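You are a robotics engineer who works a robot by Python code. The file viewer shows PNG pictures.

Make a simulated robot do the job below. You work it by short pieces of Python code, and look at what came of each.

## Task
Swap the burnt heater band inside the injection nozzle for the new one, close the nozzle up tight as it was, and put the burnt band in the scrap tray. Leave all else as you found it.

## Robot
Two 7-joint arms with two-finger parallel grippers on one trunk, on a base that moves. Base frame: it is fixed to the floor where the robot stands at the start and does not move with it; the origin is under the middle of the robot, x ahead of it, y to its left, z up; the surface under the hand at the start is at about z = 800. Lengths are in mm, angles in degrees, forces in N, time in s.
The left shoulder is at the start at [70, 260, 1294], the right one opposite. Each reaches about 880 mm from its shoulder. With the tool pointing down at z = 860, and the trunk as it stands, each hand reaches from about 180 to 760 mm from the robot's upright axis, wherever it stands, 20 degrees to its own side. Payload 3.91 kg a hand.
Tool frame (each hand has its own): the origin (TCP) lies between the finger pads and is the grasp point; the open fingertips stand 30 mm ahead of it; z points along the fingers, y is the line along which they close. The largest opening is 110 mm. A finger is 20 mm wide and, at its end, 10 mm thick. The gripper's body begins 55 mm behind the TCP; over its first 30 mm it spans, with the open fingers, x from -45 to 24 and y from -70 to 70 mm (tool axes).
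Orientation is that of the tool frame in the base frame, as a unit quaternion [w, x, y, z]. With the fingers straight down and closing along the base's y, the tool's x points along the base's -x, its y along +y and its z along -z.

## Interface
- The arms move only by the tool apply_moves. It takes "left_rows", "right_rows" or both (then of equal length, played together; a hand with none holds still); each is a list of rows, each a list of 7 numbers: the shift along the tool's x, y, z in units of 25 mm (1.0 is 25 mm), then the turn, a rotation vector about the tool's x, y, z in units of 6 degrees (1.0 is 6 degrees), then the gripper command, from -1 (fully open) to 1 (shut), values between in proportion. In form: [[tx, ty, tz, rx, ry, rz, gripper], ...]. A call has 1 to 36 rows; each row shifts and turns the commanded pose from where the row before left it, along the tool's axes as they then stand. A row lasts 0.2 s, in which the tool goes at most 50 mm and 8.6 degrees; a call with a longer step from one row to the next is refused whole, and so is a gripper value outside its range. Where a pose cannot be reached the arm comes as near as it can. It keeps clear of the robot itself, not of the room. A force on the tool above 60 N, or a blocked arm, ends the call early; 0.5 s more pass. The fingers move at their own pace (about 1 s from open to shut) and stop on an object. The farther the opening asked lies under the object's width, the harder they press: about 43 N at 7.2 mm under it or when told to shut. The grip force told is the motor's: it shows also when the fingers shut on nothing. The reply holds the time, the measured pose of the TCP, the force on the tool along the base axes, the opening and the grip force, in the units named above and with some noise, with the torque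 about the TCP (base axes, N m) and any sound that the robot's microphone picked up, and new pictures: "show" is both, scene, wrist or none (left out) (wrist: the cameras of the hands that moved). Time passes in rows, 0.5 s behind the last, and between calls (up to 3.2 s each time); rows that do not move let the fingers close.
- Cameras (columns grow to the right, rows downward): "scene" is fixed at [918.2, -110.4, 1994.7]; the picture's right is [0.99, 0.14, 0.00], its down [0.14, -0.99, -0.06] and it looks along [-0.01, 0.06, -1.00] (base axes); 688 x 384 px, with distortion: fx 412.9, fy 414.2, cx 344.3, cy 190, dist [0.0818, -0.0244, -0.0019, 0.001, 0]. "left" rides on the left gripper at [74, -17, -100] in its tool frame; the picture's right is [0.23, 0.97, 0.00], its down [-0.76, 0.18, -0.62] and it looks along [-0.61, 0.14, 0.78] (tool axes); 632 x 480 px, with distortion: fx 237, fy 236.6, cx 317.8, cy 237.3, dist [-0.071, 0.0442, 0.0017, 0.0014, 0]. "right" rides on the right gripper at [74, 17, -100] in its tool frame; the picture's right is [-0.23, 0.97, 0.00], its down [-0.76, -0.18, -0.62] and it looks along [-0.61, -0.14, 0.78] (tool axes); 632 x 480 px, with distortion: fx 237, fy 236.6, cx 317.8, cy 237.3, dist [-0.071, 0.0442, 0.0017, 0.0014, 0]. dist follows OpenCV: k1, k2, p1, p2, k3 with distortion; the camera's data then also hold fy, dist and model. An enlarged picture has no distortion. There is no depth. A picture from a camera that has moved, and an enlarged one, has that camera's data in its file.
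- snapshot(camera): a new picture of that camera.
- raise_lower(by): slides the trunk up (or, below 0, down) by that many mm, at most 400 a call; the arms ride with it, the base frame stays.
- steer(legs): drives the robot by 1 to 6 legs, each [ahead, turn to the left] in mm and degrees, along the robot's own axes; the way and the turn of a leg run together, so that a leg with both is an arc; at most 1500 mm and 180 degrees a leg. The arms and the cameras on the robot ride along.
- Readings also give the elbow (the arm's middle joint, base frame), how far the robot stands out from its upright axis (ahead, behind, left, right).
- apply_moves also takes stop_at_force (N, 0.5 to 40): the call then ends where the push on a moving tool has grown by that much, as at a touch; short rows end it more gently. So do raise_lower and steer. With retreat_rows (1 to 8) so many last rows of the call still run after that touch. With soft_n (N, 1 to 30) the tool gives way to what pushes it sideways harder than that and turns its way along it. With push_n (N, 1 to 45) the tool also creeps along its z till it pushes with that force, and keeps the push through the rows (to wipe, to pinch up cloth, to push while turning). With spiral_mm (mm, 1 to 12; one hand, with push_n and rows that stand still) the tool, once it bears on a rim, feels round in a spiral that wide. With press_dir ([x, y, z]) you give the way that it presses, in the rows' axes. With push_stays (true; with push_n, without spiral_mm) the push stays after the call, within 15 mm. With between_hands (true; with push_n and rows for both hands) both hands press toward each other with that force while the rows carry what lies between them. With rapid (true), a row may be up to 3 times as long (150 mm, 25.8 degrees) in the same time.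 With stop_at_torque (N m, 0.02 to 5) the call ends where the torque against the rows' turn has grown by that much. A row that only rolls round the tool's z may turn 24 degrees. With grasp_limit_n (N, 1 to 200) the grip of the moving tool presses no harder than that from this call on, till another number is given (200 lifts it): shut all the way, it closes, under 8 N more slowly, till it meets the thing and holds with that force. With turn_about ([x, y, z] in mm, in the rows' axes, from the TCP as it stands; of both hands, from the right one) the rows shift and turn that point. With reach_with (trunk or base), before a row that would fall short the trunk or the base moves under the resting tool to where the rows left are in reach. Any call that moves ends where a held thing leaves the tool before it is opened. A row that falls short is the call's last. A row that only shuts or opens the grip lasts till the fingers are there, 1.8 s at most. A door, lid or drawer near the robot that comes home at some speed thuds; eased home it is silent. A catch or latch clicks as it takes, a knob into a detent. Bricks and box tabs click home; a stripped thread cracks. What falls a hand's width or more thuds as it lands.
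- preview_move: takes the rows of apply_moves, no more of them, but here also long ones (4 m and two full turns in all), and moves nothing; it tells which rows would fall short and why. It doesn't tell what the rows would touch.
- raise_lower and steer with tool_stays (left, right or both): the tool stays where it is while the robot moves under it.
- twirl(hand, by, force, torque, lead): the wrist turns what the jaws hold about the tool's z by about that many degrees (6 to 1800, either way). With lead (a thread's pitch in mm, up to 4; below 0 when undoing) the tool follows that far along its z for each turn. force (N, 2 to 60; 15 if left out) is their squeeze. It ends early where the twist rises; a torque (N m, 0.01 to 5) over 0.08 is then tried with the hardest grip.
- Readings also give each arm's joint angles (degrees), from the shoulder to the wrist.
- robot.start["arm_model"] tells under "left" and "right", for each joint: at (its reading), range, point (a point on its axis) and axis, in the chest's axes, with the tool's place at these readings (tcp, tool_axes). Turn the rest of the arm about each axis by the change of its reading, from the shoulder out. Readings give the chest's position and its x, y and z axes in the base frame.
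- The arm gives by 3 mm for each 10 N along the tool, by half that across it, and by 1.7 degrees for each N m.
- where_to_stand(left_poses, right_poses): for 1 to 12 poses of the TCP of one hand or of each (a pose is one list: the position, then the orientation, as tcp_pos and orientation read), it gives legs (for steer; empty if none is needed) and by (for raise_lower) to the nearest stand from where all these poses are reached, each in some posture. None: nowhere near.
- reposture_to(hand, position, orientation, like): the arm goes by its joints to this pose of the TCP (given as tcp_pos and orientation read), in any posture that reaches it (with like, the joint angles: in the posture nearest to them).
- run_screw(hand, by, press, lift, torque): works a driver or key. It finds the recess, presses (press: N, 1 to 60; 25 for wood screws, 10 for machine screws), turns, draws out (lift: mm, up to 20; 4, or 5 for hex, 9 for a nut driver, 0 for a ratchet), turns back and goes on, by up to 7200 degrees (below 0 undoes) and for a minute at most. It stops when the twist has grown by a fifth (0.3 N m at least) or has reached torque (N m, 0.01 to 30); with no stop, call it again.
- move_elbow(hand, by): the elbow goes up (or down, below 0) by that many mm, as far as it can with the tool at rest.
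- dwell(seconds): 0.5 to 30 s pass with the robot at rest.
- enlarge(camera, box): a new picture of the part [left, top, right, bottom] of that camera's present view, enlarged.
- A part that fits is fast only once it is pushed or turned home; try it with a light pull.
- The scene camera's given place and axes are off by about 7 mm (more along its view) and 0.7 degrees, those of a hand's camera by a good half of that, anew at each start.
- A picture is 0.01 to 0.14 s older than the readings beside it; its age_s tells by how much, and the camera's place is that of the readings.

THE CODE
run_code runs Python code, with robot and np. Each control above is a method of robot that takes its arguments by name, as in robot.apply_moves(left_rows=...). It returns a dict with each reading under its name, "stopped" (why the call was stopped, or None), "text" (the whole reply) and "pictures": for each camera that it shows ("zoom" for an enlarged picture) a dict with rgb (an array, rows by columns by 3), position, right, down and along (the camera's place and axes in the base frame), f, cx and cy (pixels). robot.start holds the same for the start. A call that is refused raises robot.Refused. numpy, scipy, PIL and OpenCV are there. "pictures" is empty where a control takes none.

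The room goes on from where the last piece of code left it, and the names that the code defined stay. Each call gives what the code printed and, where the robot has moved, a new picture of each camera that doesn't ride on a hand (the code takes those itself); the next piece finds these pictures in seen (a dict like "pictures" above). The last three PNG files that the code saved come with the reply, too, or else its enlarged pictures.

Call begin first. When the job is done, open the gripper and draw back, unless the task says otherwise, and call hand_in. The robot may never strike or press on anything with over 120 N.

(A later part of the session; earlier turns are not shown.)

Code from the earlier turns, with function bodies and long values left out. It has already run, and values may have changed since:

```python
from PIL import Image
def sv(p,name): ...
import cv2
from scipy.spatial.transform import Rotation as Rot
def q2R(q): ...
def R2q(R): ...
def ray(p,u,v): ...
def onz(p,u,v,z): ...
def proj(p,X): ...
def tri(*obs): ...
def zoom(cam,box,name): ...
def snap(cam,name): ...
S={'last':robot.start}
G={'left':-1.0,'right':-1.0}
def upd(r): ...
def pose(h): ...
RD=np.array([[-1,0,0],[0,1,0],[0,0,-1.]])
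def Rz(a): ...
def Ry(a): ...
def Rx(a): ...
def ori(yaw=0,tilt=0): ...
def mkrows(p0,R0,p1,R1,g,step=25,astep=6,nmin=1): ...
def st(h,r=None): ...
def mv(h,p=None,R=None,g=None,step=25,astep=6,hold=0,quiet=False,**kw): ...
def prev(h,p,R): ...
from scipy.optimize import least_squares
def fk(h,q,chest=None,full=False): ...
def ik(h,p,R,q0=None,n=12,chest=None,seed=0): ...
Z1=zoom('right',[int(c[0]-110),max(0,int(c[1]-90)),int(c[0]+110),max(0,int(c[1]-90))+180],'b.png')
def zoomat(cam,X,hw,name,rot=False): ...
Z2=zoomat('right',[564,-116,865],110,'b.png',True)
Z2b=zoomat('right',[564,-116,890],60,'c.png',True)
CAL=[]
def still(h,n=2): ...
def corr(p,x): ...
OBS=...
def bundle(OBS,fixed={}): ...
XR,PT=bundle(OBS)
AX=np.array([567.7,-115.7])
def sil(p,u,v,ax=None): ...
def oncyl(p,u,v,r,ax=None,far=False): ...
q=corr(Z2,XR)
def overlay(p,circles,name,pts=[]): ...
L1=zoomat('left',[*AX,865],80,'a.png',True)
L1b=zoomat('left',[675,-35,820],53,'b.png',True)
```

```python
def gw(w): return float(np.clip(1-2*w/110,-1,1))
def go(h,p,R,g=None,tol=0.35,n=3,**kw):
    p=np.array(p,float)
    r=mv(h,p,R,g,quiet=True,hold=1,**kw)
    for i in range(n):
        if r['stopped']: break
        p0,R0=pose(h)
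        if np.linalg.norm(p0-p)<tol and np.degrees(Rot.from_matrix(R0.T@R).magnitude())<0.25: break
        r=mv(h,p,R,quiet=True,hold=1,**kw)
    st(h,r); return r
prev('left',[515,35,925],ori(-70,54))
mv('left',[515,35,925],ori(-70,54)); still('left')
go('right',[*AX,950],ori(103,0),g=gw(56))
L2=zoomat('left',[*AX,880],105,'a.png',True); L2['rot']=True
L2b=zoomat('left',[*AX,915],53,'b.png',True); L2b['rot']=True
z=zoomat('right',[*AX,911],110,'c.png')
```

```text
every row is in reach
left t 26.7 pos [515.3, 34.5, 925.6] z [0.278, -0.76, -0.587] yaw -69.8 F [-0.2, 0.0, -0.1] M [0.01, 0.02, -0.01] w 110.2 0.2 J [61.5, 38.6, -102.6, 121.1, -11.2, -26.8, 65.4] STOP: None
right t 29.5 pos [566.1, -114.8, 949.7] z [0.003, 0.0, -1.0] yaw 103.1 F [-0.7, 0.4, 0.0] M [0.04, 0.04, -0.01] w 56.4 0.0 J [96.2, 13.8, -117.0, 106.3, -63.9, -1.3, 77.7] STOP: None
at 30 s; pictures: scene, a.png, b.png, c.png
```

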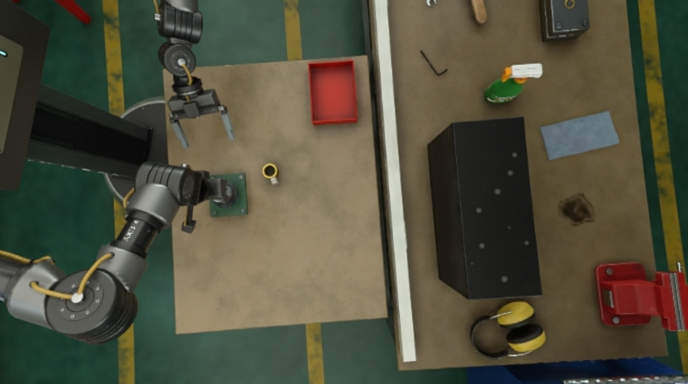

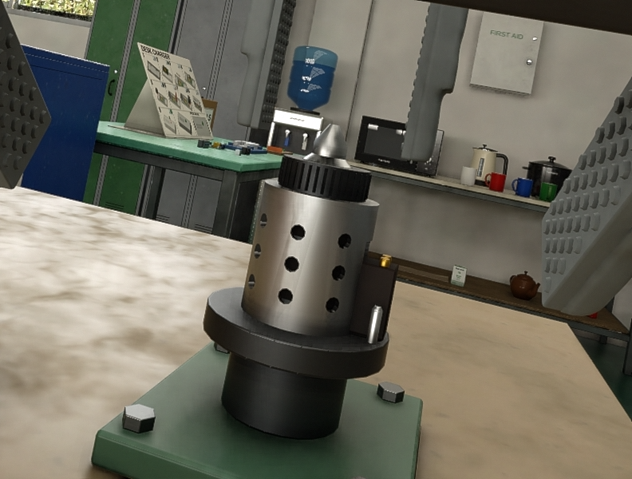

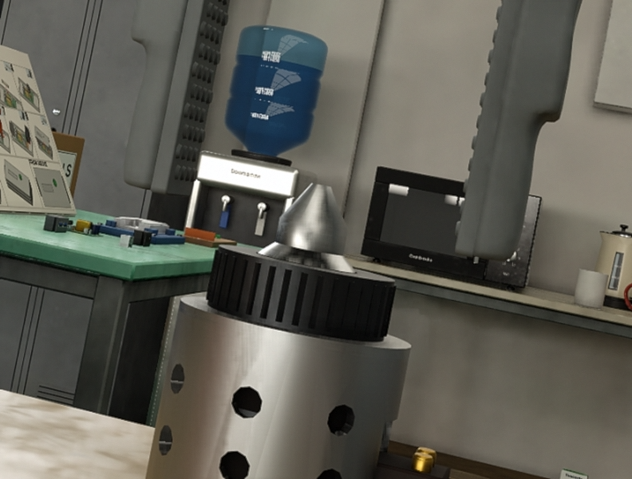

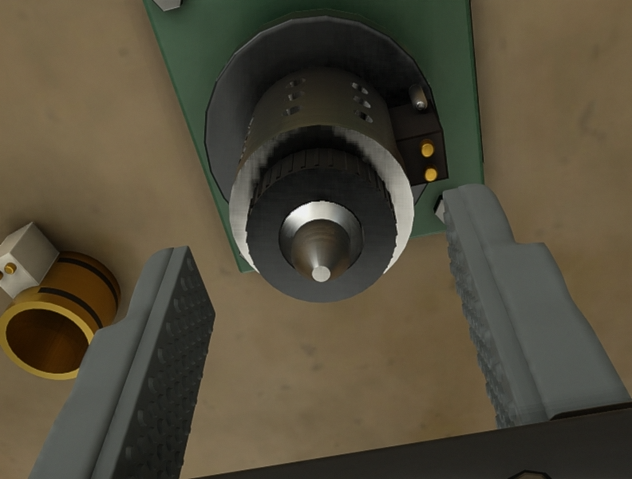

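```python
def rel(h,d=(0,0,0),rv=(0,0,0),n=1,hold=0,g=None,quiet=False,**kw):
    p0,R0=pose(h)
    if g is not None: G[h]=g
    R1=Rot.from_rotvec(np.radians(rv)).as_matrix()@R0
    rows=mkrows(p0,R0,p0+np.array(d,float),R1,G[h],40,8,n)+[[0,0,0,0,0,0,G[h]]]*hold
    r=upd(robot.apply_moves(**{h+'_rows':rows},**kw))
    if not quiet: st(h,r)
    return r
def ps(h): 
    r=S['last'];R=q2R(r[h+'_orientation']);print(r['clock'],r[h+'_tcp_pos'],R[:2,2].round(3).tolist(),'yaw %.1f'%np.degrees(np.arctan2(-R[0,1],R[1,1])),'F',r[h+'_force'],'M',r[h+'_moment'],'w',r[h+'_gripper_width'],r[h+'_gripper_force'],r['chest position'],r['stopped'] or '')
for i in range(2): still('right'); ps('right')
for i in range(4): rel('right',[0.5,-0.25,0],hold=1,quiet=True); ps('right')
for i in range(2): still('right'); ps('right')
```

```text
30.0 [566.2, -114.7, 949.7] [0.003, 0.0] yaw 103.1 F [-0.2, 0.0, 0.3] M [0.03, 0.03, 0.01] w 56.4 0.1 [98.3, 0.4, 1293.8] 
30.5 [566.2, -114.8, 949.7] [0.003, 0.0] yaw 103.1 F [0.1, 0.8, 0.1] M [-0.01, -0.03, 0.03] w 56.4 0.1 [98.3, 0.5, 1293.8] 
31.0 [568.6, -114.0, 949.9] [0.003, 0.0] yaw 103.1 F [-0.1, 0.3, 0.6] M [-0.03, 0.01, -0.01] w 56.4 0.0 [98.3, 0.5, 1293.8] 
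31.5 [568.6, -114.0, 949.8] [0.003, 0.0] yaw 103.1 F [0.7, 0.5, 0.0] M [0.01, 0.02, 0.0] w 56.4 0.1 [98.3, 0.5, 1293.8] 
32.0 [569.0, -115.9, 949.8] [0.003, 0.0] yaw 103.1 F [0.5, 0.6, -0.4] M [0.01, 0.01, -0.01] w 56.4 0.1 [98.4, 0.5, 1293.8] 
32.5 [568.9, -115.6, 949.0] [0.003, 0.0] yaw 103.1 F [0.4, 0.5, -0.1] M [0.01, 0.0, -0.02] w 56.4 0.1 [98.4, 0.4, 1293.8] 
33.0 [568.9, -115.6, 949.0] [0.003, 0.0] yaw 103.1 F [-0.3, 0.5, 0.4] M [-0.01, 0.02, 0.0] w 56.4 0.1 [98.3, 0.5, 1293.8] 
33.5 [568.9, -115.6, 949.0] [0.003, 0.0] yaw 103.1 F [0.1, -0.5, -1.3] M [0.03, 0.0, 0.06] w 56.4 0.1 [98.3, 0.5, 1293.8]
at 34 s; pictures: scene
```

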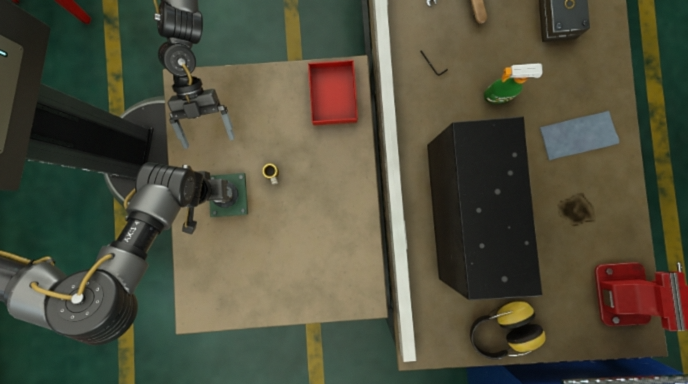

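```python
def tipfind(z):
    c=proj(corr(z,XR),[*AX,926.8])[0]
    g=z['rgb'].astype(float).mean(2)
    u0,v0=int(c[0]),int(c[1]); w=g[v0-45:v0+45,u0-45:u0+45]
    k=np.zeros((61,61),np.float32); cv2.circle(k,(30,30),24,-0.5,-1); cv2.circle(k,(30,30),17,1,-1)
    m=cv2.filter2D(w.astype(np.float32),-1,k)[15:-15,15:-15]
    v,u=np.unravel_index(m.argmax(),m.shape)
    return u+u0-30,v+v0-30
for i in range(6):
    rel('right',[-0.2,0,0.1],hold=1,quiet=True); still('right')
    z=zoomat('right',[*AX,926],53,'a.png'); uv=tipfind(z)
    print(pose('right')[0],uv,onz(corr(z,XR),*uv,926.8))
```

```text
[ 568.9 -115.6  949. ] (np.int64(317), np.int64(230)) [ 567.42 -117.44  926.8 ]
[ 568.9 -116.7  950.5] (np.int64(321), np.int64(221)) [ 567.49 -118.27  926.8 ]
[ 568.9 -116.7  950.5] (np.int64(321), np.int64(221)) [ 567.48 -118.27  926.8 ]
[ 568.9 -116.7  950.4] (np.int64(321), np.int64(221)) [ 567.46 -118.33  926.8 ]
[ 568.9 -116.7  950.4] (np.int64(321), np.int64(221)) [ 567.48 -118.33  926.8 ]
[ 568.9 -116.7  950.4] (np.int64(321), np.int64(221)) [ 567.46 -118.27  926.8 ]
at 40 s; pictures: scene, a.png
```

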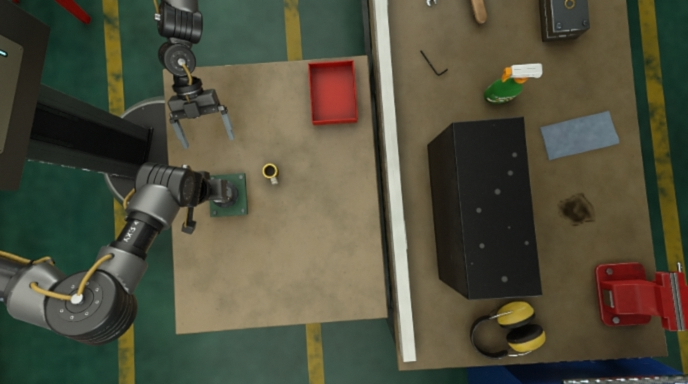

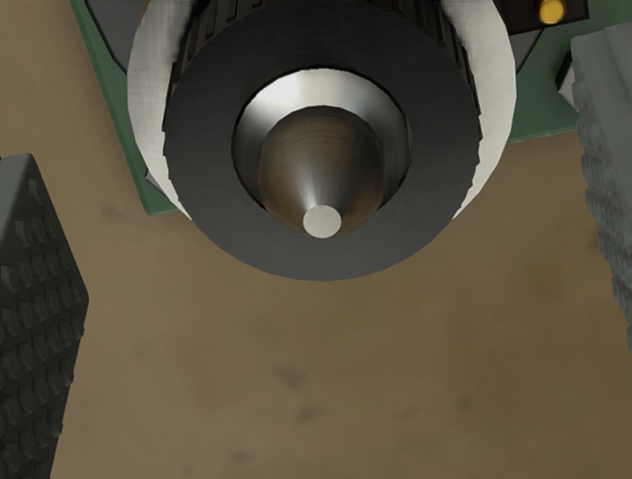

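```python
def go(h,p,R,g=None,tol=0.9,n=2,**kw):
    p=np.array(p,float)
    r=mv(h,p,R,g,quiet=True,hold=1,**kw)
    for i in range(n):
        if r['stopped']: break
        p0,R0=pose(h)
        if np.linalg.norm(p0-p)<tol and np.degrees(Rot.from_matrix(R0.T@R).magnitude())<0.5: break
        rv=Rot.from_matrix(R@R0.T).as_rotvec()
        r=mv(h,p0+0.6*(p-p0),Rot.from_rotvec(0.6*rv).as_matrix()@R0,quiet=True,hold=1,**kw)
    ps(h); return r
def side(X=None,hw=53,name='a.png'):
    z=zoomat('left',[*AX,910] if X is None else X,hw,name,True); z['rot']=True; return z
AX=np.array([567.8,-115.6])
go('right',[*AX,933],ori(103,0),stop_at_force=8)
side(); zoomat('right',[*AX,911],110,'c.png');
```

```text
42.0 [567.6, -116.3, 932.2] [-0.002, 0.001] yaw 103.1 F [1.3, 0.5, 0.1] M [-0.01, -0.01, 0.02] w 56.4 0.1 [98.4, 0.2, 1293.8]
at 42 s; pictures: scene, a.png, c.png
```

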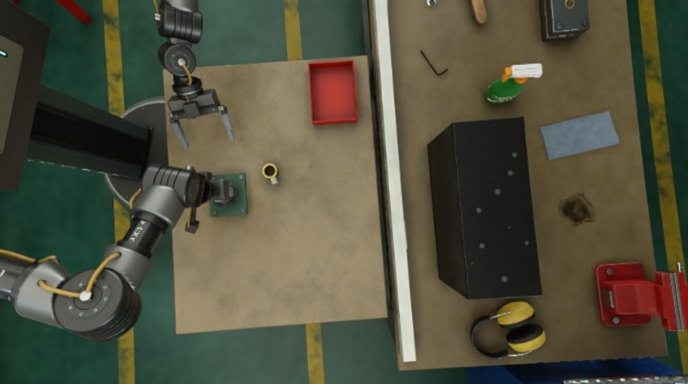

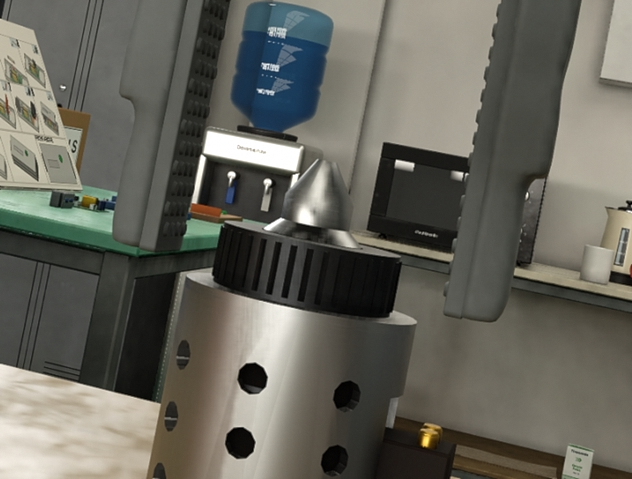

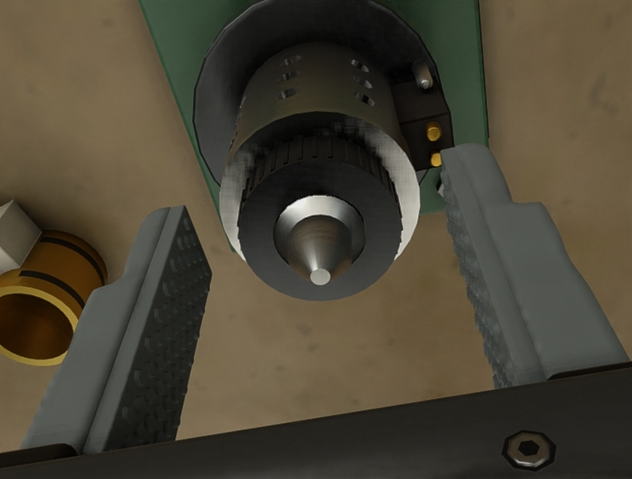

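```python
def grip(h,g,lim=None,n=3,**kw):
    G[h]=g
    if lim is not None: kw['grasp_limit_n']=lim
    r=upd(robot.apply_moves(**{h+'_rows':[[0,0,0,0,0,0,g]]*n},**kw)); ps(h); return r
r=grip('right',1,15); r=still('right',5); print(r['text'])
side(); zoomat('right',[*AX,911],110,'c.png');
```

```text
44.4 [567.6, -116.1, 932.3] [-0.004, 0.001] yaw 103.1 F [0.0, -0.8, 0.4] M [0.01, -0.01, 0.01] w 35.7 11.8 [98.2, 0.5, 1293.8] 
clock: 45.5
left_tcp_pos: [515.0, 35.4, 926.5]
left_orientation: [0.371, 0.51, 0.731, -0.262]
left_force: [-0.1, -0.2, 0.4]
left_mean force: [-0.1, 0.18, 0.24]
left_moment: [-0.01, -0.02, 0.01]
left_gripper_width: 110.2
left_gripper_force: 0.0
left_joint angles: [61.1, 38.5, -102.7, 120.7, -10.9, -26.6, 64.9]
left_elbow: [440.4, 472.2, 1135.7]
right_tcp_pos: [567.6, -116.1, 932.3]
right_orientation: [0.001, 0.783, -0.622, -0.002]
right_force: [-0.8, -0.2, -0.1]
right_mean force: [-0.73, -0.33, 0.23]
right_moment: [-0.01, 0.04, 0.01]
right_gripper_width: 35.7
right_gripper_force: 11.8
right_joint angles: [94.1, 13.7, -117.5, 104.6, -63.2, -2.4, 76.2]
right_elbow: [543.0, -323.9, 1307.6]
right joints allow a turn about the tool's z of: [100.0, -250.0]
trunk travel left (down, up): [-803.0, 137.0]
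robot x, y, heading: [95.6, -1.0, -0.1]
stands out: [529.0, 284.0, 544.0, 391.0]
chest position: [98.2, 0.5, 1293.8]
chest axes: [[1.0, 0.0, -0.0001], [0.0, 1.0, 0.0], [0.0001, 0.0, 1.0]]
at 46 s; pictures: scene, a.png, c.png
```

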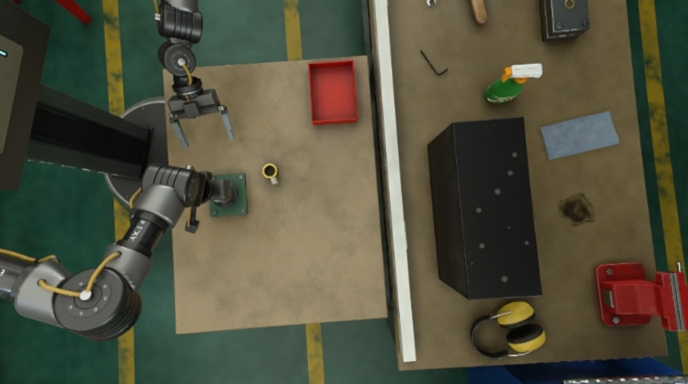

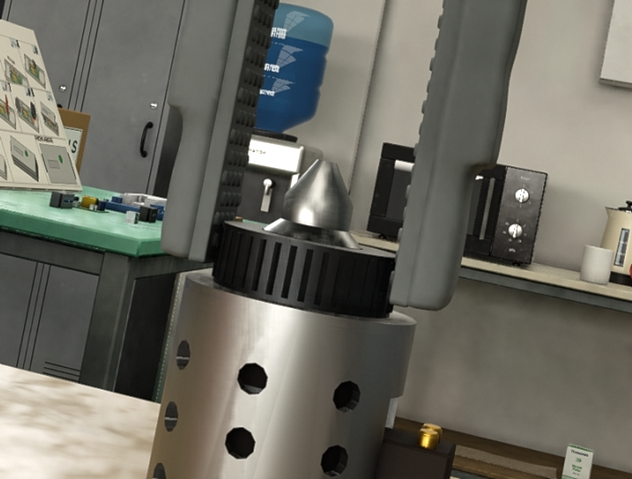

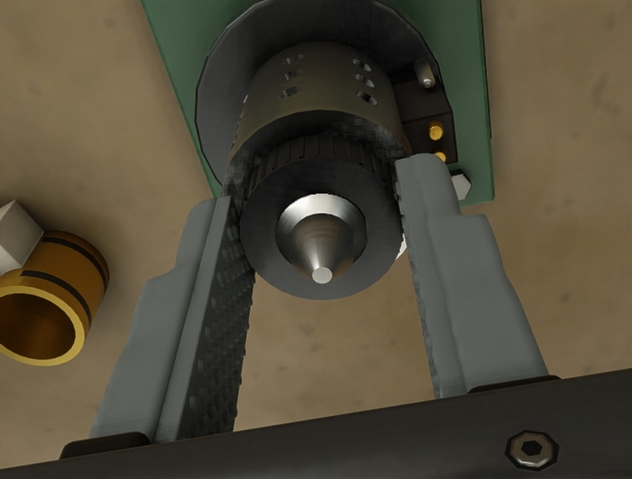

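```python
REF0=side(name='ref0.png')
grip('right',1,200); still('right',3); ps('right')
for i in range(12):
    r=rel('right',rv=[0,0,0.6],hold=1,quiet=True); ps('right')
    if abs(r['right_moment'][2])>1.8: break
side();
```

```text
46.4 [567.6, -116.1, 932.3] [-0.004, 0.001] yaw 103.1 F [-0.6, -0.5, 0.0] M [-0.02, 0.13, 0.01] w 35.0 40.3 [98.2, 0.4, 1293.8] 
47.1 [567.6, -116.1, 932.3] [-0.004, 0.001] yaw 103.1 F [-0.1, -1.0, 0.0] M [0.02, 0.11, 0.0] w 35.0 40.3 [98.2, 0.5, 1293.8] 
47.6 [567.6, -116.1, 932.4] [-0.003, 0.002] yaw 103.3 F [-1.8, -0.1, 0.5] M [0.01, -0.11, -0.17] w 35.0 40.4 [98.2, 0.5, 1293.8] 
48.1 [567.6, -116.1, 932.4] [-0.005, 0.004] yaw 104.1 F [-1.1, -0.7, 0.4] M [0.01, 0.04, -0.17] w 35.0 40.4 [98.2, 0.5, 1293.8] 
48.7 [567.6, -116.1, 932.4] [-0.005, 0.004] yaw 104.3 F [-1.2, -0.1, 0.2] M [0.01, 0.05, -0.2] w 35.0 40.9 [98.2, 0.5, 1293.8] 
49.2 [567.6, -116.1, 932.4] [-0.005, 0.004] yaw 105.1 F [-0.7, -0.2, 0.6] M [0.02, 0.17, -0.16] w 35.0 40.4 [98.2, 0.5, 1293.8] 
49.7 [567.6, -116.1, 932.4] [-0.005, 0.004] yaw 105.8 F [-2.3, 0.6, -0.1] M [-0.02, 0.17, -0.19] w 35.0 40.5 [97.5, 0.6, 1295.1] 
50.3 [567.6, -116.1, 932.4] [-0.003, 0.002] yaw 106.1 F [-1.5, -0.4, 0.9] M [0.01, -0.03, -0.19] w 35.0 40.7 [97.9, 0.7, 1295.1] 
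50.8 [567.6, -116.1, 932.4] [-0.004, 0.001] yaw 107.0 F [-0.9, -0.7, 1.2] M [0.07, 0.01, -0.18] w 35.0 40.5 [98.0, 0.7, 1295.1] 
51.3 [567.6, -116.1, 932.4] [-0.008, 0.003] yaw 107.7 F [0.6, 0.2, 0.2] M [0.02, -0.14, -0.2] w 35.0 40.4 [98.0, 0.7, 1295.1] 
51.9 [567.6, -116.1, 932.4] [-0.003, 0.002] yaw 108.0 F [0.4, -0.1, 0.3] M [-0.02, 0.11, -0.17] w 35.0 40.4 [97.6, 0.6, 1295.1] 
52.4 [567.6, -116.1, 932.4] [-0.004, 0.001] yaw 108.9 F [-0.8, -0.8, 0.6] M [0.0, 0.03, -0.16] w 35.0 40.7 [97.9, 0.7, 1295.1] 
53.0 [567.6, -116.1, 932.4] [-0.003, 0.002] yaw 109.2 F [-0.6, 0.4, 0.6] M [0.01, 0.12, -0.15] w 35.0 40.6 [98.0, 0.7, 1295.1] 
53.5 [567.6, -116.1, 932.4] [-0.003, 0.002] yaw 110.1 F [-0.3, 0.0, 0.2] M [-0.03, 0.09, -0.1] w 35.0 40.8 [98.0, 0.7, 1295.1]
at 54 s; pictures: scene, ref0.png, a.png
```

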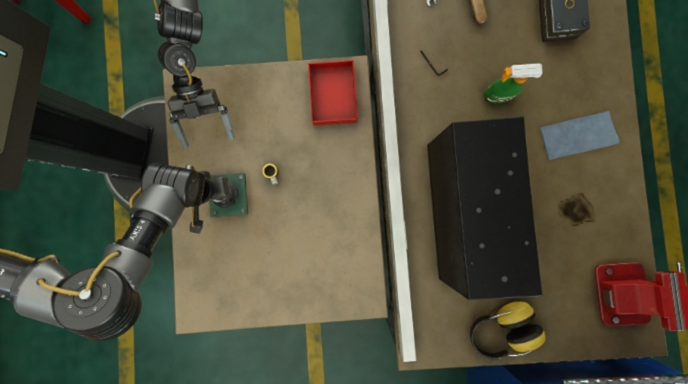

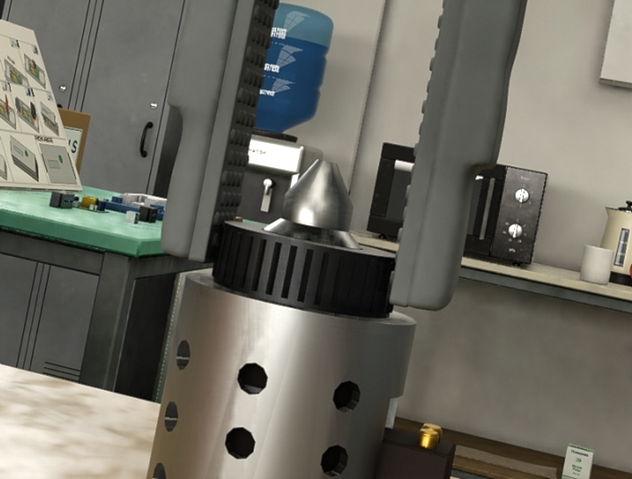

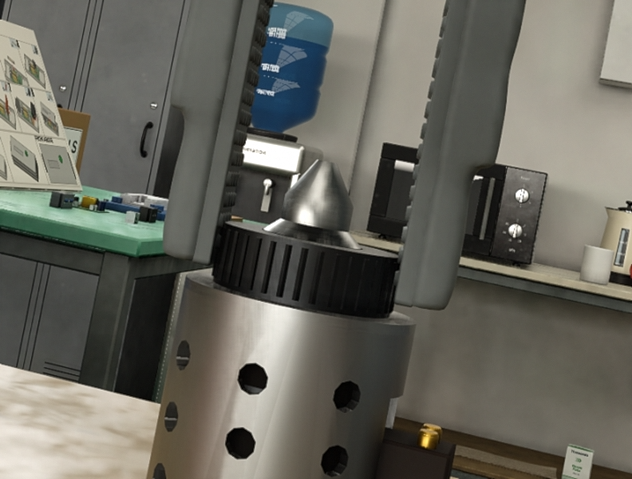

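```python
for d in [4,4,6,6,10,10,20,20,25,25,25,25]:
    r=rel('right',rv=[0,0,d],hold=1,quiet=True); ps('right')
    if abs(r['right_moment'][2])>1.0 or np.linalg.norm(r['right_force'])>20: break
side(); zoomat('right',[*AX,911],110,'c.png');
```

```text
54.1 [567.6, -116.1, 932.4] [-0.005, 0.003] yaw 113.8 F [-1.3, -0.8, 0.5] M [0.01, -0.14, -0.12] w 35.0 40.5 [98.0, 0.7, 1295.1] 
54.6 [567.6, -116.1, 932.4] [-0.005, 0.003] yaw 118.0 F [-0.4, -0.1, 0.0] M [0.02, -0.03, -0.03] w 35.0 40.7 [98.8, -0.1, 1287.2] 
55.3 [567.6, -116.1, 932.4] [-0.005, -0.002] yaw 124.3 F [-0.1, -0.9, 0.2] M [0.04, -0.03, -0.01] w 35.0 40.7 [98.5, -0.3, 1287.3] 
55.8 [567.6, -116.1, 932.4] [-0.004, -0.0] yaw 130.4 F [-0.4, -0.8, 1.5] M [0.0, -0.08, -0.04] w 35.0 40.8 [98.5, -0.3, 1287.3] 
56.5 [567.2, -113.9, 933.3] [-0.004, -0.001] yaw 140.0 F [0.1, 0.4, 0.1] M [0.0, -0.02, -0.03] w 35.0 40.6 [98.5, -0.2, 1287.3] 
57.2 [567.2, -113.9, 933.3] [-0.006, -0.0] yaw 150.1 F [-0.6, -0.2, 1.2] M [-0.01, -0.02, -0.06] w 35.0 40.5 [98.6, -0.3, 1287.3] 
58.2 [567.2, -113.9, 933.4] [-0.006, -0.001] yaw 170.2 F [-1.1, 0.0, 1.4] M [-0.01, -0.01, -0.06] w 35.0 40.7 [98.4, 1.1, 1284.4] 
59.1 [567.1, -113.9, 933.5] [-0.004, -0.004] yaw -169.8 F [-0.8, -1.1, 1.3] M [-0.24, -0.05, -0.07] w 35.0 40.7 [99.3, -0.0, 1289.0] 
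60.2 [567.1, -113.9, 933.6] [-0.003, -0.005] yaw -144.6 F [-1.3, 1.0, 0.0] M [-0.06, 0.08, -0.07] w 35.0 41.5 [99.7, 0.7, 1291.3] 
61.4 [567.1, -113.9, 933.7] [-0.002, -0.008] yaw -119.7 F [-2.7, -0.2, 1.4] M [-0.06, 0.0, -0.01] w 35.0 40.7 [98.5, 0.8, 1285.1] 
62.7 [567.0, -113.9, 933.8] [0.001, -0.007] yaw -94.8 F [-0.5, -2.7, 3.5] M [0.0, 0.0, -0.08] w 35.0 40.5 [99.1, 0.7, 1288.0] 
64.0 [566.2, -116.0, 932.7] [0.005, -0.006] yaw -69.5 F [-0.9, 0.6, 3.5] M [-0.01, -0.03, -0.02] w 35.0 40.5 [99.1, 0.7, 1287.9]
at 64 s; pictures: scene, a.png, c.png
```

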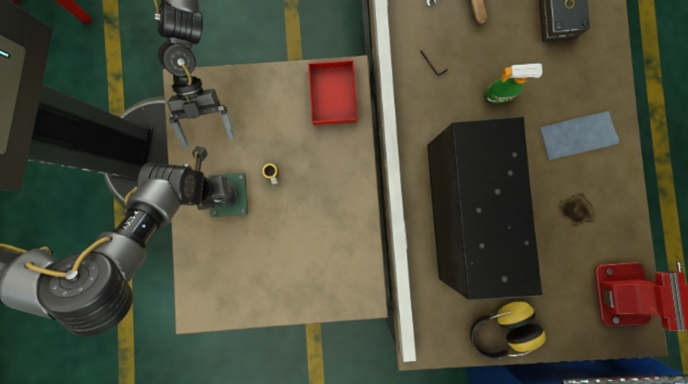

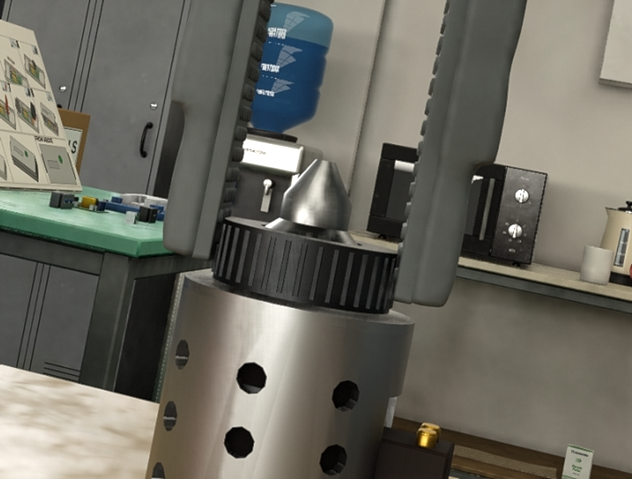

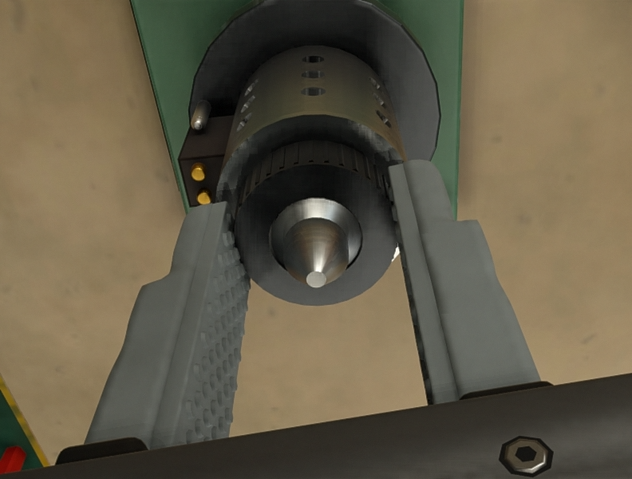

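```python
AX=np.array([567.4,-115.5])
CMD={'right':[np.array([*AX,932.6]),Rz(290.5)@RD],'left':list(pose('left'))}
Rm=pose('right')[1]; CMD['right'][1]=Rot.from_matrix([CMD['right'][1],Rm]).mean().as_matrix()
def play(h,rows,**kw):
    while rows:
        ch=rows[:36]; rows=rows[36:]
        r=upd(robot.apply_moves(**{h+'_rows':ch},**kw))
        p,R=CMD[h]
        for w in ch:
            p=p+R@(np.array(w[:3])*25); R=R@Rot.from_rotvec(np.radians(np.array(w[3:6])*6)).as_matrix()
        CMD[h]=[p,R]
        for l in r['text'].split('\n'):
            if not any(l.startswith(k) for k in ['clock','left_','right_','trunk','robot x','stands','chest','right joints','left joints']): print('   >>',l)
        if r['stopped'] or 'push_n' in kw or 'soft_n' in kw:
            CMD[h]=list(pose(h)); break
    return r
def cm(h,p=None,R=None,g=None,step=25,astep=8,hold=1,n=1,show=True,**kw):
    p0,R0=CMD[h]
    p=p0 if p is None else np.array(p,float); R=R0 if R is None else R
    if g is not None: G[h]=g
    r=play(h,mkrows(p0,R0,p,R,G[h],step,astep,n)+[[0,0,0,0,0,0,G[h]]]*hold,**kw)
    if show: ps(h); print('      meas-cmd',pose(h)[0]-CMD[h][0],np.degrees(Rot.from_matrix(pose(h)[1]@CMD[h][1].T).as_rotvec()))
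    return r
def cd(h,d,**kw): return cm(h,CMD[h][0]+np.array(d,float),**kw)
def roll(h,ccw,dz=0,astep=8,show=True,hold=1,**kw):
    n=int(np.ceil(abs(ccw)/astep))
    r=play(h,[[0,0,-dz/n/25,0,0,-ccw/n/6,G[h]]]*n+[[0,0,0,0,0,0,G[h]]]*hold,**kw)
    if show: ps(h)
    return r
def meanF(h,n=5):
    r=still(h,n); return np.array(r[h+'_mean force'])
TOT=187.4
cd('right',[0,0,1.5]); print(meanF('right'))
roll('right',30,dz=0.17); TOT+=30; print(meanF('right'))
grip('right',gw(48),n=2)
roll('right',-300,astep=20)
grip('right',1,25,n=2); print(meanF('right'))
side();
```

```text
64.4 [566.2, -116.0, 932.7] [0.005, -0.006] yaw -69.5 F [-0.7, 0.1, -2.3] M [0.04, -0.01, 0.0] w 35.0 40.8 [99.4, 0.1, 1287.7] 
      meas-cmd [-1.2 -0.5 -1.4] [-0.18 -0.16  0.04]
[-0.77  0.07 -2.98]
66.7 [566.2, -116.1, 932.8] [0.008, -0.001] yaw -39.7 F [-3.4, -0.2, -2.1] M [0.02, -0.07, -0.04] w 35.0 41.3 [99.1, -0.7, 1291.8] 
[-3.61 -0.45 -2.91]
68.9 [566.4, -116.1, 932.7] [0.008, -0.001] yaw -39.4 F [-0.9, 0.4, -0.7] M [0.01, 0.01, 0.01] w 47.9 0.0 [99.6, -0.7, 1291.9] 
72.7 [568.3, -115.3, 934.5] [0.003, -0.006] yaw 20.1 F [0.2, 0.8, 0.4] M [0.03, 0.02, -0.03] w 47.9 0.1 [98.7, 1.1, 1290.9] 
74.2 [568.4, -115.2, 934.3] [0.003, -0.006] yaw 20.1 F [-1.1, 0.2, 0.8] M [0.03, 0.0, -0.03] w 35.4 22.0 [98.7, 1.1, 1290.9] 
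[-0.7   0.39 -0.1 ]
at 75 s; pictures: scene, a.png
```

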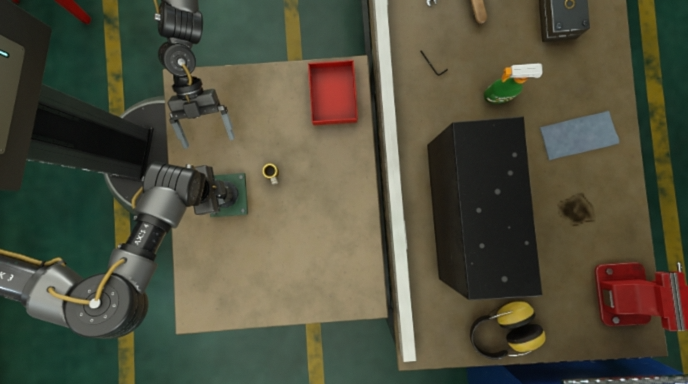

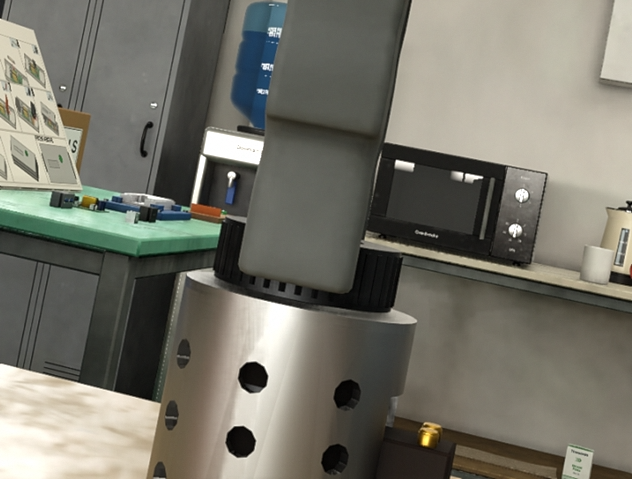

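```python
def undo_stroke():
    global TOT
    cd('right',[0,0,1.0],show=False); print('pull',meanF('right',4))
    for i in range(6):
        roll('right',50,dz=50/360*2,show=False); TOT+=50
        F=meanF('right',4); print(TOT,F,S['last']['right_moment'],pose('right')[0],CMD['right'][0])
        if F[2]>-0.9:
            cd('right',[0,0,1.0],show=False); F=meanF('right',4); print('   more pull',F)
            if F[2]>-1.0: return True
    return False
free=undo_stroke(); print(free)
side();
```

```text
pull [-1.47  0.36 -2.73]
267.4 [-1.9   2.05 -3.07] [0.09, 0.04, -0.08] [ 567.2 -114.8  935.1] [ 567.4  -115.5   935.55]
317.4 [-4.05  1.72 -3.45] [0.01, 0.18, -0.04] [ 566.2 -115.2  935.3] [ 567.4  -115.5   935.83]
367.4 [-5.19  1.22 -1.4 ] [0.14, 0.14, -0.02] [ 566.1 -115.7  935.8] [ 567.4 -115.5  936.1]
417.4 [-4.22  0.25 -3.02] [0.02, 0.09, -0.04] [ 566.6 -114.4  936.3] [ 567.4  -115.5   936.38]
467.4 [-4.33 -0.48 -1.54] [-0.05, 0.06, -0.03] [ 566.9 -114.4  936.6] [ 567.4  -115.5   936.66]
517.4 [-4.11 -0.79 -0.9 ] [0.03, 0.09, -0.05] [ 567.1 -114.3  936.8] [ 567.4  -115.49  936.94]
False
at 93 s; pictures: scene, a.png
```

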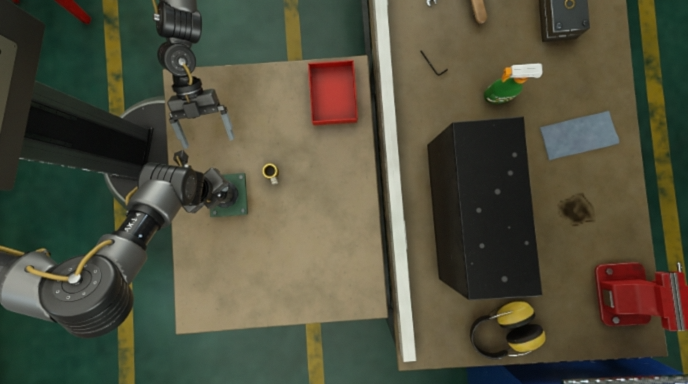

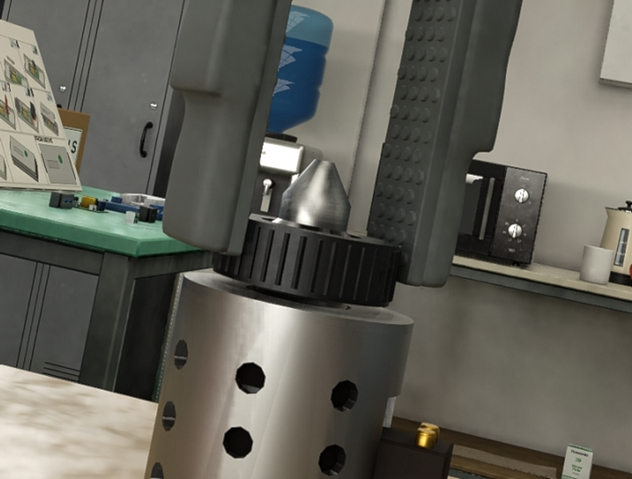

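```python
cd('right',[-0.8,0,1.0],show=False); F=meanF('right'); print(F)
def regrip_undo():
    cd('right',[0,0,-1.0],show=False)
    grip('right',gw(48),n=2)
    p=CMD['right'][0].copy(); p[2]=932.2+TOT/180
    cm('right',p,show=False)
    roll('right',-300,astep=20)
    grip('right',1,25,n=2); print(meanF('right'))
if F[2]<-1.8:
    regrip_undo()
    free=undo_stroke(); print(free)
side();
```

```text
[-1.39 -0.33 -2.94]
95.8 [566.7, -113.9, 936.6] [0.009, -0.003] yaw -39.8 F [0.2, 0.0, -0.2] M [0.02, -0.01, 0.0] w 48.1 0.0 [98.5, 1.2, 1308.3] 
100.6 [566.5, -114.6, 934.3] [0.001, -0.008] yaw 20.1 F [0.8, -1.0, 0.7] M [0.01, -0.01, 0.02] w 48.1 0.1 [99.3, 0.4, 1314.6] 
101.8 [566.9, -114.7, 934.1] [0.001, -0.008] yaw 20.1 F [-1.2, -0.1, 1.0] M [0.12, 0.07, -0.05] w 35.4 22.0 [99.1, 0.0, 1314.6] 
[-1.61 -0.88  0.12]
pull [-0.9  -0.05  0.01]
567.4 [-1.71  0.43 -2.91] [-0.02, 0.0, 0.05] [ 567.  -114.9  934.3] [ 566.59 -115.49  936.35]
617.4 [-1.52  0.02 -2.91] [-0.01, -0.04, 0.03] [ 567.2 -115.3  933.8] [ 566.59 -115.49  936.63]
667.4 [-1.43  0.16 -2.8 ] [0.01, 0.01, 0.02] [ 567.3 -115.1  934.2] [ 566.59 -115.49  936.91]
717.4 [-0.93 -0.1   0.1 ] [0.04, 0.0, 0.06] [ 567.6 -114.9  935. ] [ 566.59 -115.49  937.19]
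   more pull [-1.92  0.18 -2.79]
767.4 [-1.95  0.2  -3.06] [-0.04, -0.02, 0.05] [ 567.4 -114.7  935.2] [ 566.59 -115.49  938.46]
817.4 [-1.98 -0.34 -3.09] [0.04, 0.01, 0.02] [ 567.2 -114.9  935.5] [ 566.59 -115.49  938.74]
False
at 123 s; pictures: scene, a.png
```

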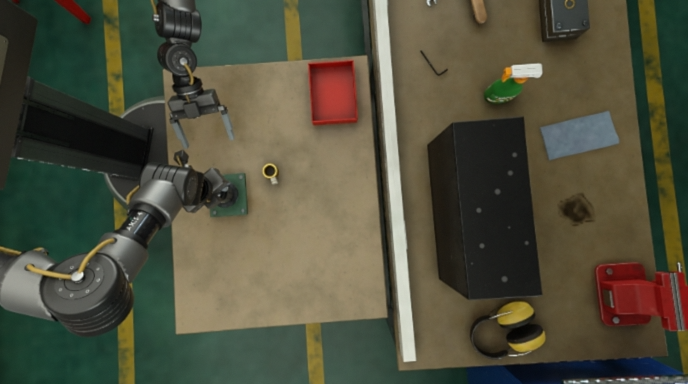

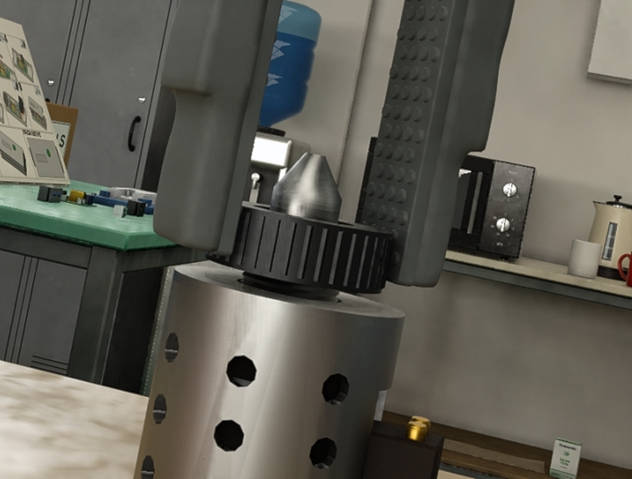

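```python
for i in range(3):
    cd('right',[0,0,0.8],show=False); F=meanF('right'); print(F,pose('right')[0],CMD['right'][0])
    if F[2]<-6: break
side();
```

```text
[-2.03  0.03 -2.87] [ 567.2 -114.9  935.5] [ 566.59 -115.49  939.54]
[-2.2   0.19 -6.06] [ 567.2 -114.9  935.5] [ 566.59 -115.49  940.34]
at 126 s; pictures: scene, a.png
```

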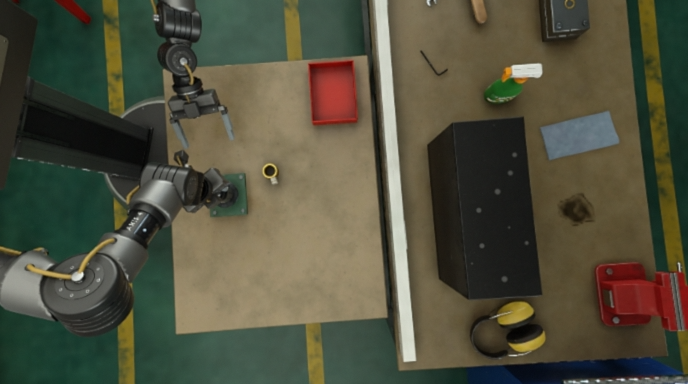

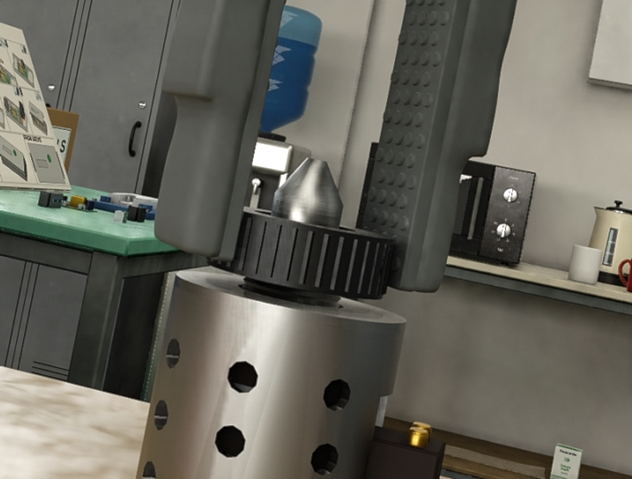

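```python
cd('right',[0,0,-2.0],show=False)
regrip_undo()
free=undo_stroke(); print(free)
side();
```

```text
128.2 [566.7, -115.1, 935.3] [0.003, -0.003] yaw -40.0 F [-0.3, -1.1, 0.0] M [-0.03, -0.02, -0.01] w 48.3 0.0 [98.3, 1.2, 1330.1] 
132.4 [566.5, -115.0, 933.2] [0.007, -0.007] yaw 19.8 F [-0.9, -0.9, -0.2] M [-0.06, 0.01, -0.02] w 48.3 0.1 [98.7, 1.4, 1330.1] 
133.6 [566.9, -115.1, 933.2] [0.008, -0.009] yaw 19.8 F [2.4, -0.2, 0.1] M [-0.02, -0.01, 0.0] w 35.0 21.2 [98.9, 1.2, 1330.1] 
[2.83 0.3  0.77]
pull [2.72 0.47 0.01]
867.4 [ 2.26  0.97 -0.08] [-0.01, -0.01, 0.01] [ 566.6 -115.   933.4] [ 566.59 -115.49  938.02]
   more pull [ 2.09  0.92 -3.14]
917.4 [-1.82 -0.17 -3.52] [0.03, -0.03, 0.03] [ 566.4 -115.1  933.7] [ 566.59 -115.49  939.3 ]
967.4 [-1.19 -0.15 -0.6 ] [-0.01, -0.03, 0.01] [ 567.8 -115.5  934.9] [ 566.59 -115.49  939.57]
   more pull [-1.79  0.44 -6.87]
1017.4 [-2.04  0.07 -6.78] [-0.03, 0.01, 0.04] [ 568.  -115.7  935.4] [ 566.59 -115.49  940.85]
1067.4 [-1.86  0.51 -8.63] [0.04, -0.01, 0.01] [ 565.7 -114.4  936. ] [ 566.59 -115.48  941.13]
1117.4 [-1.56  0.14 -5.81] [0.05, -0.01, 0.01] [ 565.8 -114.4  936.3] [ 566.59 -115.48  941.41]
False
at 155 s; pictures: scene, a.png
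```

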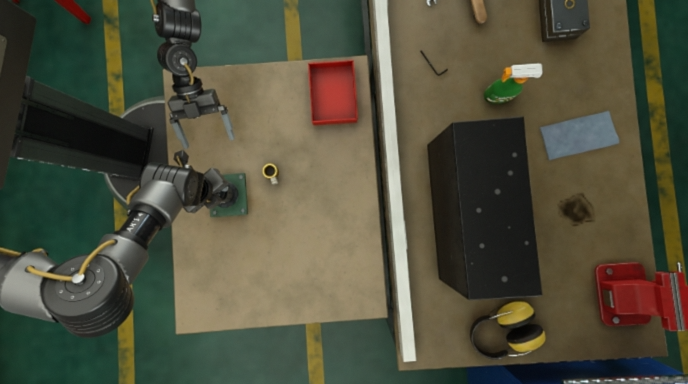

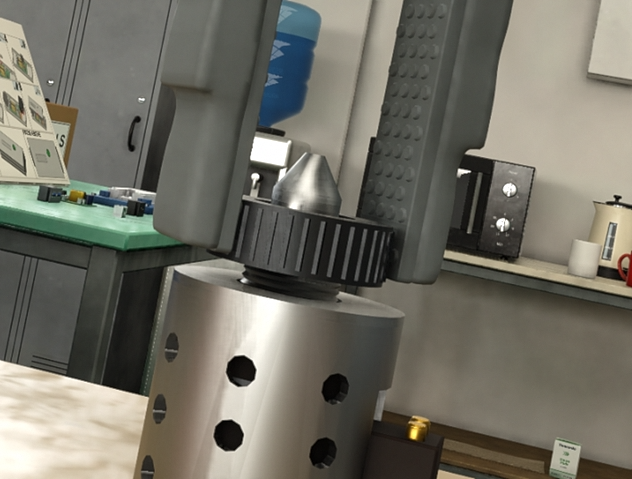

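```python
def regrip_undo():
    grip('right',gw(48),n=2)
    roll('right',-300,astep=20)
    CMD['right'][0][2]=pose('right')[0][2]
    p=CMD['right'][0].copy(); p[2]=932.4+TOT/180
    cm('right',p)
    grip('right',1,25,n=2); print(meanF('right'))
def undo_stroke():
    global TOT
    cd('right',[0,0,1.2],show=False); print('pull',meanF('right',4))
    for i in range(10):
        roll('right',30,dz=30/360*2,show=False); TOT+=30
        F=meanF('right',4); print(TOT,F,S['last']['right_moment'],pose('right')[0],CMD['right'][0])
        if F[2]>-1.2:
            cd('right',[0,0,1.3],show=False); F=meanF('right',4); print('   more pull',F)
            if F[2]>-1.2: return True
    return False
cd('right',[0,0,-1.5],show=False)
regrip_undo()
free=undo_stroke(); print(free)
side();
```

```text
157.2 [565.3, -114.4, 935.8] [0.006, -0.002] yaw -40.1 F [0.4, -0.2, -0.5] M [-0.01, 0.0, 0.0] w 48.2 0.1 [98.4, -0.5, 1332.6] 
160.7 [565.8, -114.6, 935.9] [0.012, -0.008] yaw 19.9 F [-0.2, 0.4, -0.3] M [-0.02, 0.03, -0.02] w 48.2 0.0 [98.2, -0.8, 1332.5] 
161.1 [567.4, -114.3, 937.2] [0.01, -0.008] yaw 20.0 F [0.6, -0.4, 0.7] M [-0.01, 0.01, -0.02] w 48.2 0.1 [98.4, -0.6, 1332.4] 
      meas-cmd [ 0.81  1.18 -1.41] [-0.3  -0.4  -0.44]
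162.3 [566.0, -114.7, 938.7] [0.01, -0.008] yaw 20.1 F [-0.2, -0.6, 0.0] M [0.04, 0.01, -0.01] w 34.8 24.0 [98.3, -0.5, 1332.4] 
[-0.44 -0.28  0.34]
pull [-0.6  -0.06 -2.48]
1147.4 [-0.65  0.07 -2.31] [-0.01, 0.02, 0.03] [ 566.3 -114.9  938.9] [ 566.59 -115.48  939.97]
1177.4 [-0.86 -2.68 -2.57] [-0.02, 0.0, 0.0] [ 566.5 -115.   939. ] [ 566.59 -115.48  940.14]
1207.4 [ 0.08 -2.97 -2.04] [-0.04, -0.04, -0.03] [ 567.8 -115.6  939.1] [ 566.58 -115.48  940.31]
1237.4 [-0.91 -0.55 -0.02] [0.07, -0.06, 0.0] [ 568.  -115.4  939.2] [ 566.58 -115.48  940.47]
   more pull [-1.15 -2.79 -1.91]
1267.4 [ 2.44  0.02 -2.26] [-0.02, -0.03, 0.03] [ 568.1 -115.3  939.5] [ 566.58 -115.48  941.94]
1297.4 [-1.31  0.18 -5.26] [0.01, 0.05, -0.01] [ 568.4 -113.7  939.5] [ 566.58 -115.48  942.11]
1327.4 [-1.31  2.6  -2.75] [-0.01, -0.01, 0.03] [ 568.1 -113.6  939.6] [ 566.58 -115.48  942.27]
1357.4 [-1.74  2.92 -2.74] [0.08, -0.02, -0.01] [ 567.9 -113.5  939.8] [ 566.58 -115.48  942.44]
1387.4 [-1.79  0.24 -2.71] [0.02, 0.01, 0.03] [ 568.2 -114.4  939.9] [ 566.58 -115.48  942.61]
1417.4 [-1.1  -0.37 -2.72] [0.01, 0.03, 0.02] [ 568.  -114.6  940.1] [ 566.58 -115.48  942.77]
False
at 187 s; pictures: scene, a.png
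```

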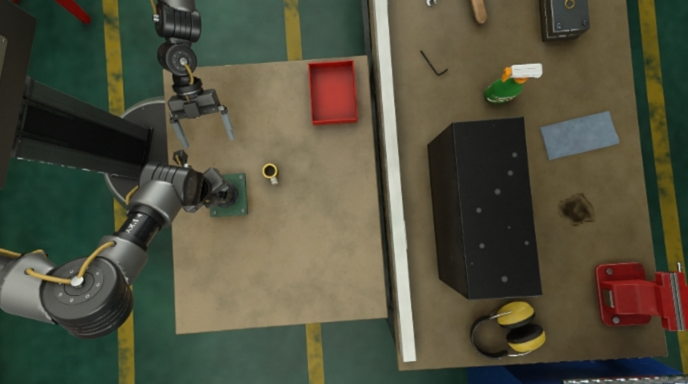

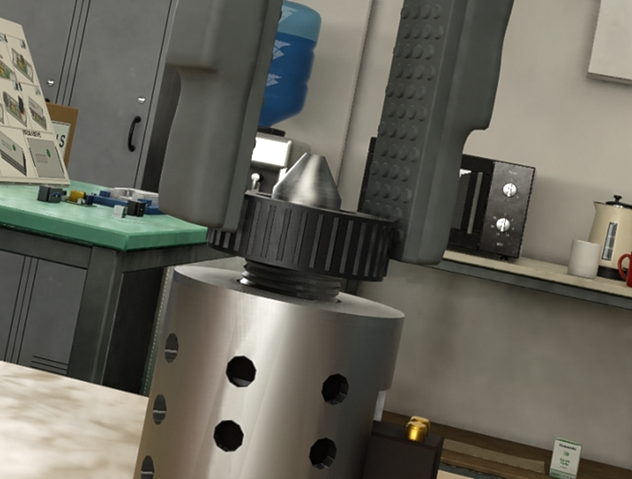

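```python
PITCH=1.5
def regrip_undo():
    grip('right',gw(48),n=2)
    roll('right',-300,astep=20)
    CMD['right'][0][2]=pose('right')[0][2]
    p=CMD['right'][0].copy(); p[2]=931.0+TOT/360*PITCH
    cm('right',p,ori(20,0))
    grip('right',1,25,n=2); print(meanF('right'))
def undo_stroke():
    global TOT
    cd('right',[0,0,1.2],show=False); print('pull',meanF('right',4))
    for i in range(10):
        roll('right',30,dz=30/360*PITCH,show=False); TOT+=30
        F=meanF('right',4); print(TOT,F,S['last']['right_moment'],pose('right')[0],CMD['right'][0])
        if F[2]>-1.2:
            cd('right',[0,0,1.3],show=False); F=meanF('right',4); print('   more pull',F)
            if F[2]>-1.2: return True
    return False
cd('right',[0,0,-1.2],show=False)
regrip_undo()
free=undo_stroke(); print(free)
side();
```

```text
188.9 [568.6, -114.3, 939.9] [0.007, -0.005] yaw -40.2 F [-0.2, 0.7, -0.1] M [-0.01, -0.02, -0.01] w 48.0 0.1 [99.2, 0.8, 1331.4] 
192.4 [567.1, -114.7, 939.8] [0.007, -0.007] yaw 19.7 F [0.9, -0.2, 0.0] M [0.0, 0.0, 0.01] w 48.0 0.1 [98.8, -0.1, 1327.7] 
192.9 [567.5, -115.2, 936.0] [0.005, -0.005] yaw 19.3 F [-0.4, -0.5, 0.3] M [0.02, 0.01, -0.01] w 48.0 0.0 [98.8, 0.0, 1327.7] 
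      meas-cmd [ 0.92  0.28 -0.91] [-0.3  -0.29 -0.66]
194.1 [567.2, -115.0, 935.9] [0.005, -0.005] yaw 19.3 F [-0.4, -0.6, 0.4] M [-0.01, -0.01, 0.02] w 35.2 24.6 [98.5, 0.2, 1327.7] 
[-0.33 -0.46  0.3 ]
pull [-0.75  0.09 -2.63]
1447.4 [-1.28  0.15 -2.86] [0.01, -0.04, -0.01] [ 567.1 -115.   936. ] [ 566.58 -115.48  938.23]
1477.4 [-0.57  0.19 -0.47] [0.02, 0.0, -0.02] [ 566.8 -115.9  936.4] [ 566.58 -115.48  938.36]
   more pull [-0.09  0.05 -0.56]
True
at 202 s; pictures: scene, a.png
```

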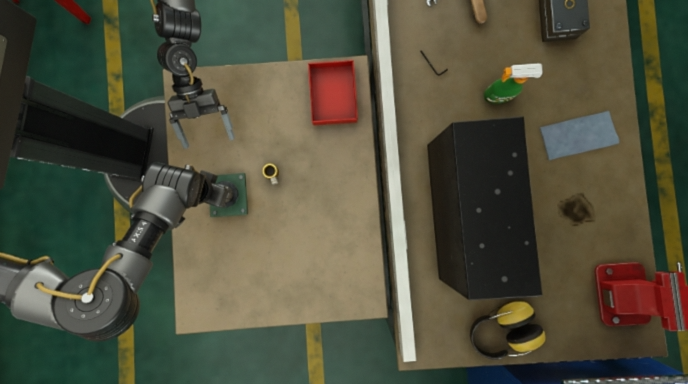

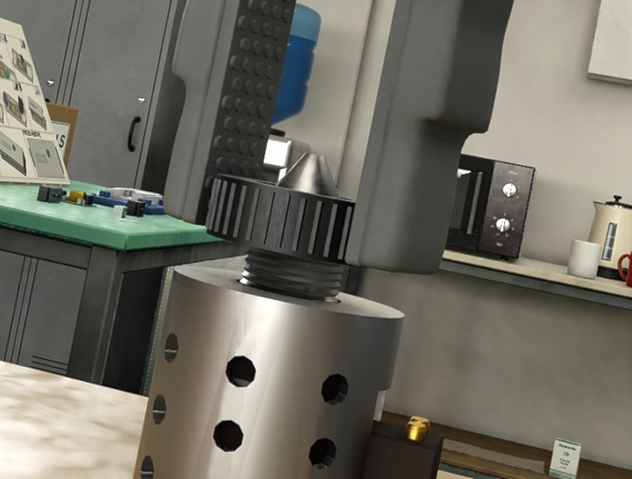

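```python
cd('right',[0,0,30],step=8,stop_at_force=5)
side([*AX,925],70); zoomat('right',CMD['right'][0]-[0,0,25],110,'c.png');
```

```text
203.6 [566.1, -114.5, 969.8] [0.006, -0.001] yaw 79.4 F [0.5, -0.9, -0.7] M [0.01, 0.0, 0.0] w 34.9 24.9 [99.1, 0.4, 1333.2] 
      meas-cmd [-0.48  0.98  0.14] [-0.03 -0.32 -0.55]
at 204 s; pictures: scene, a.png, c.png
```

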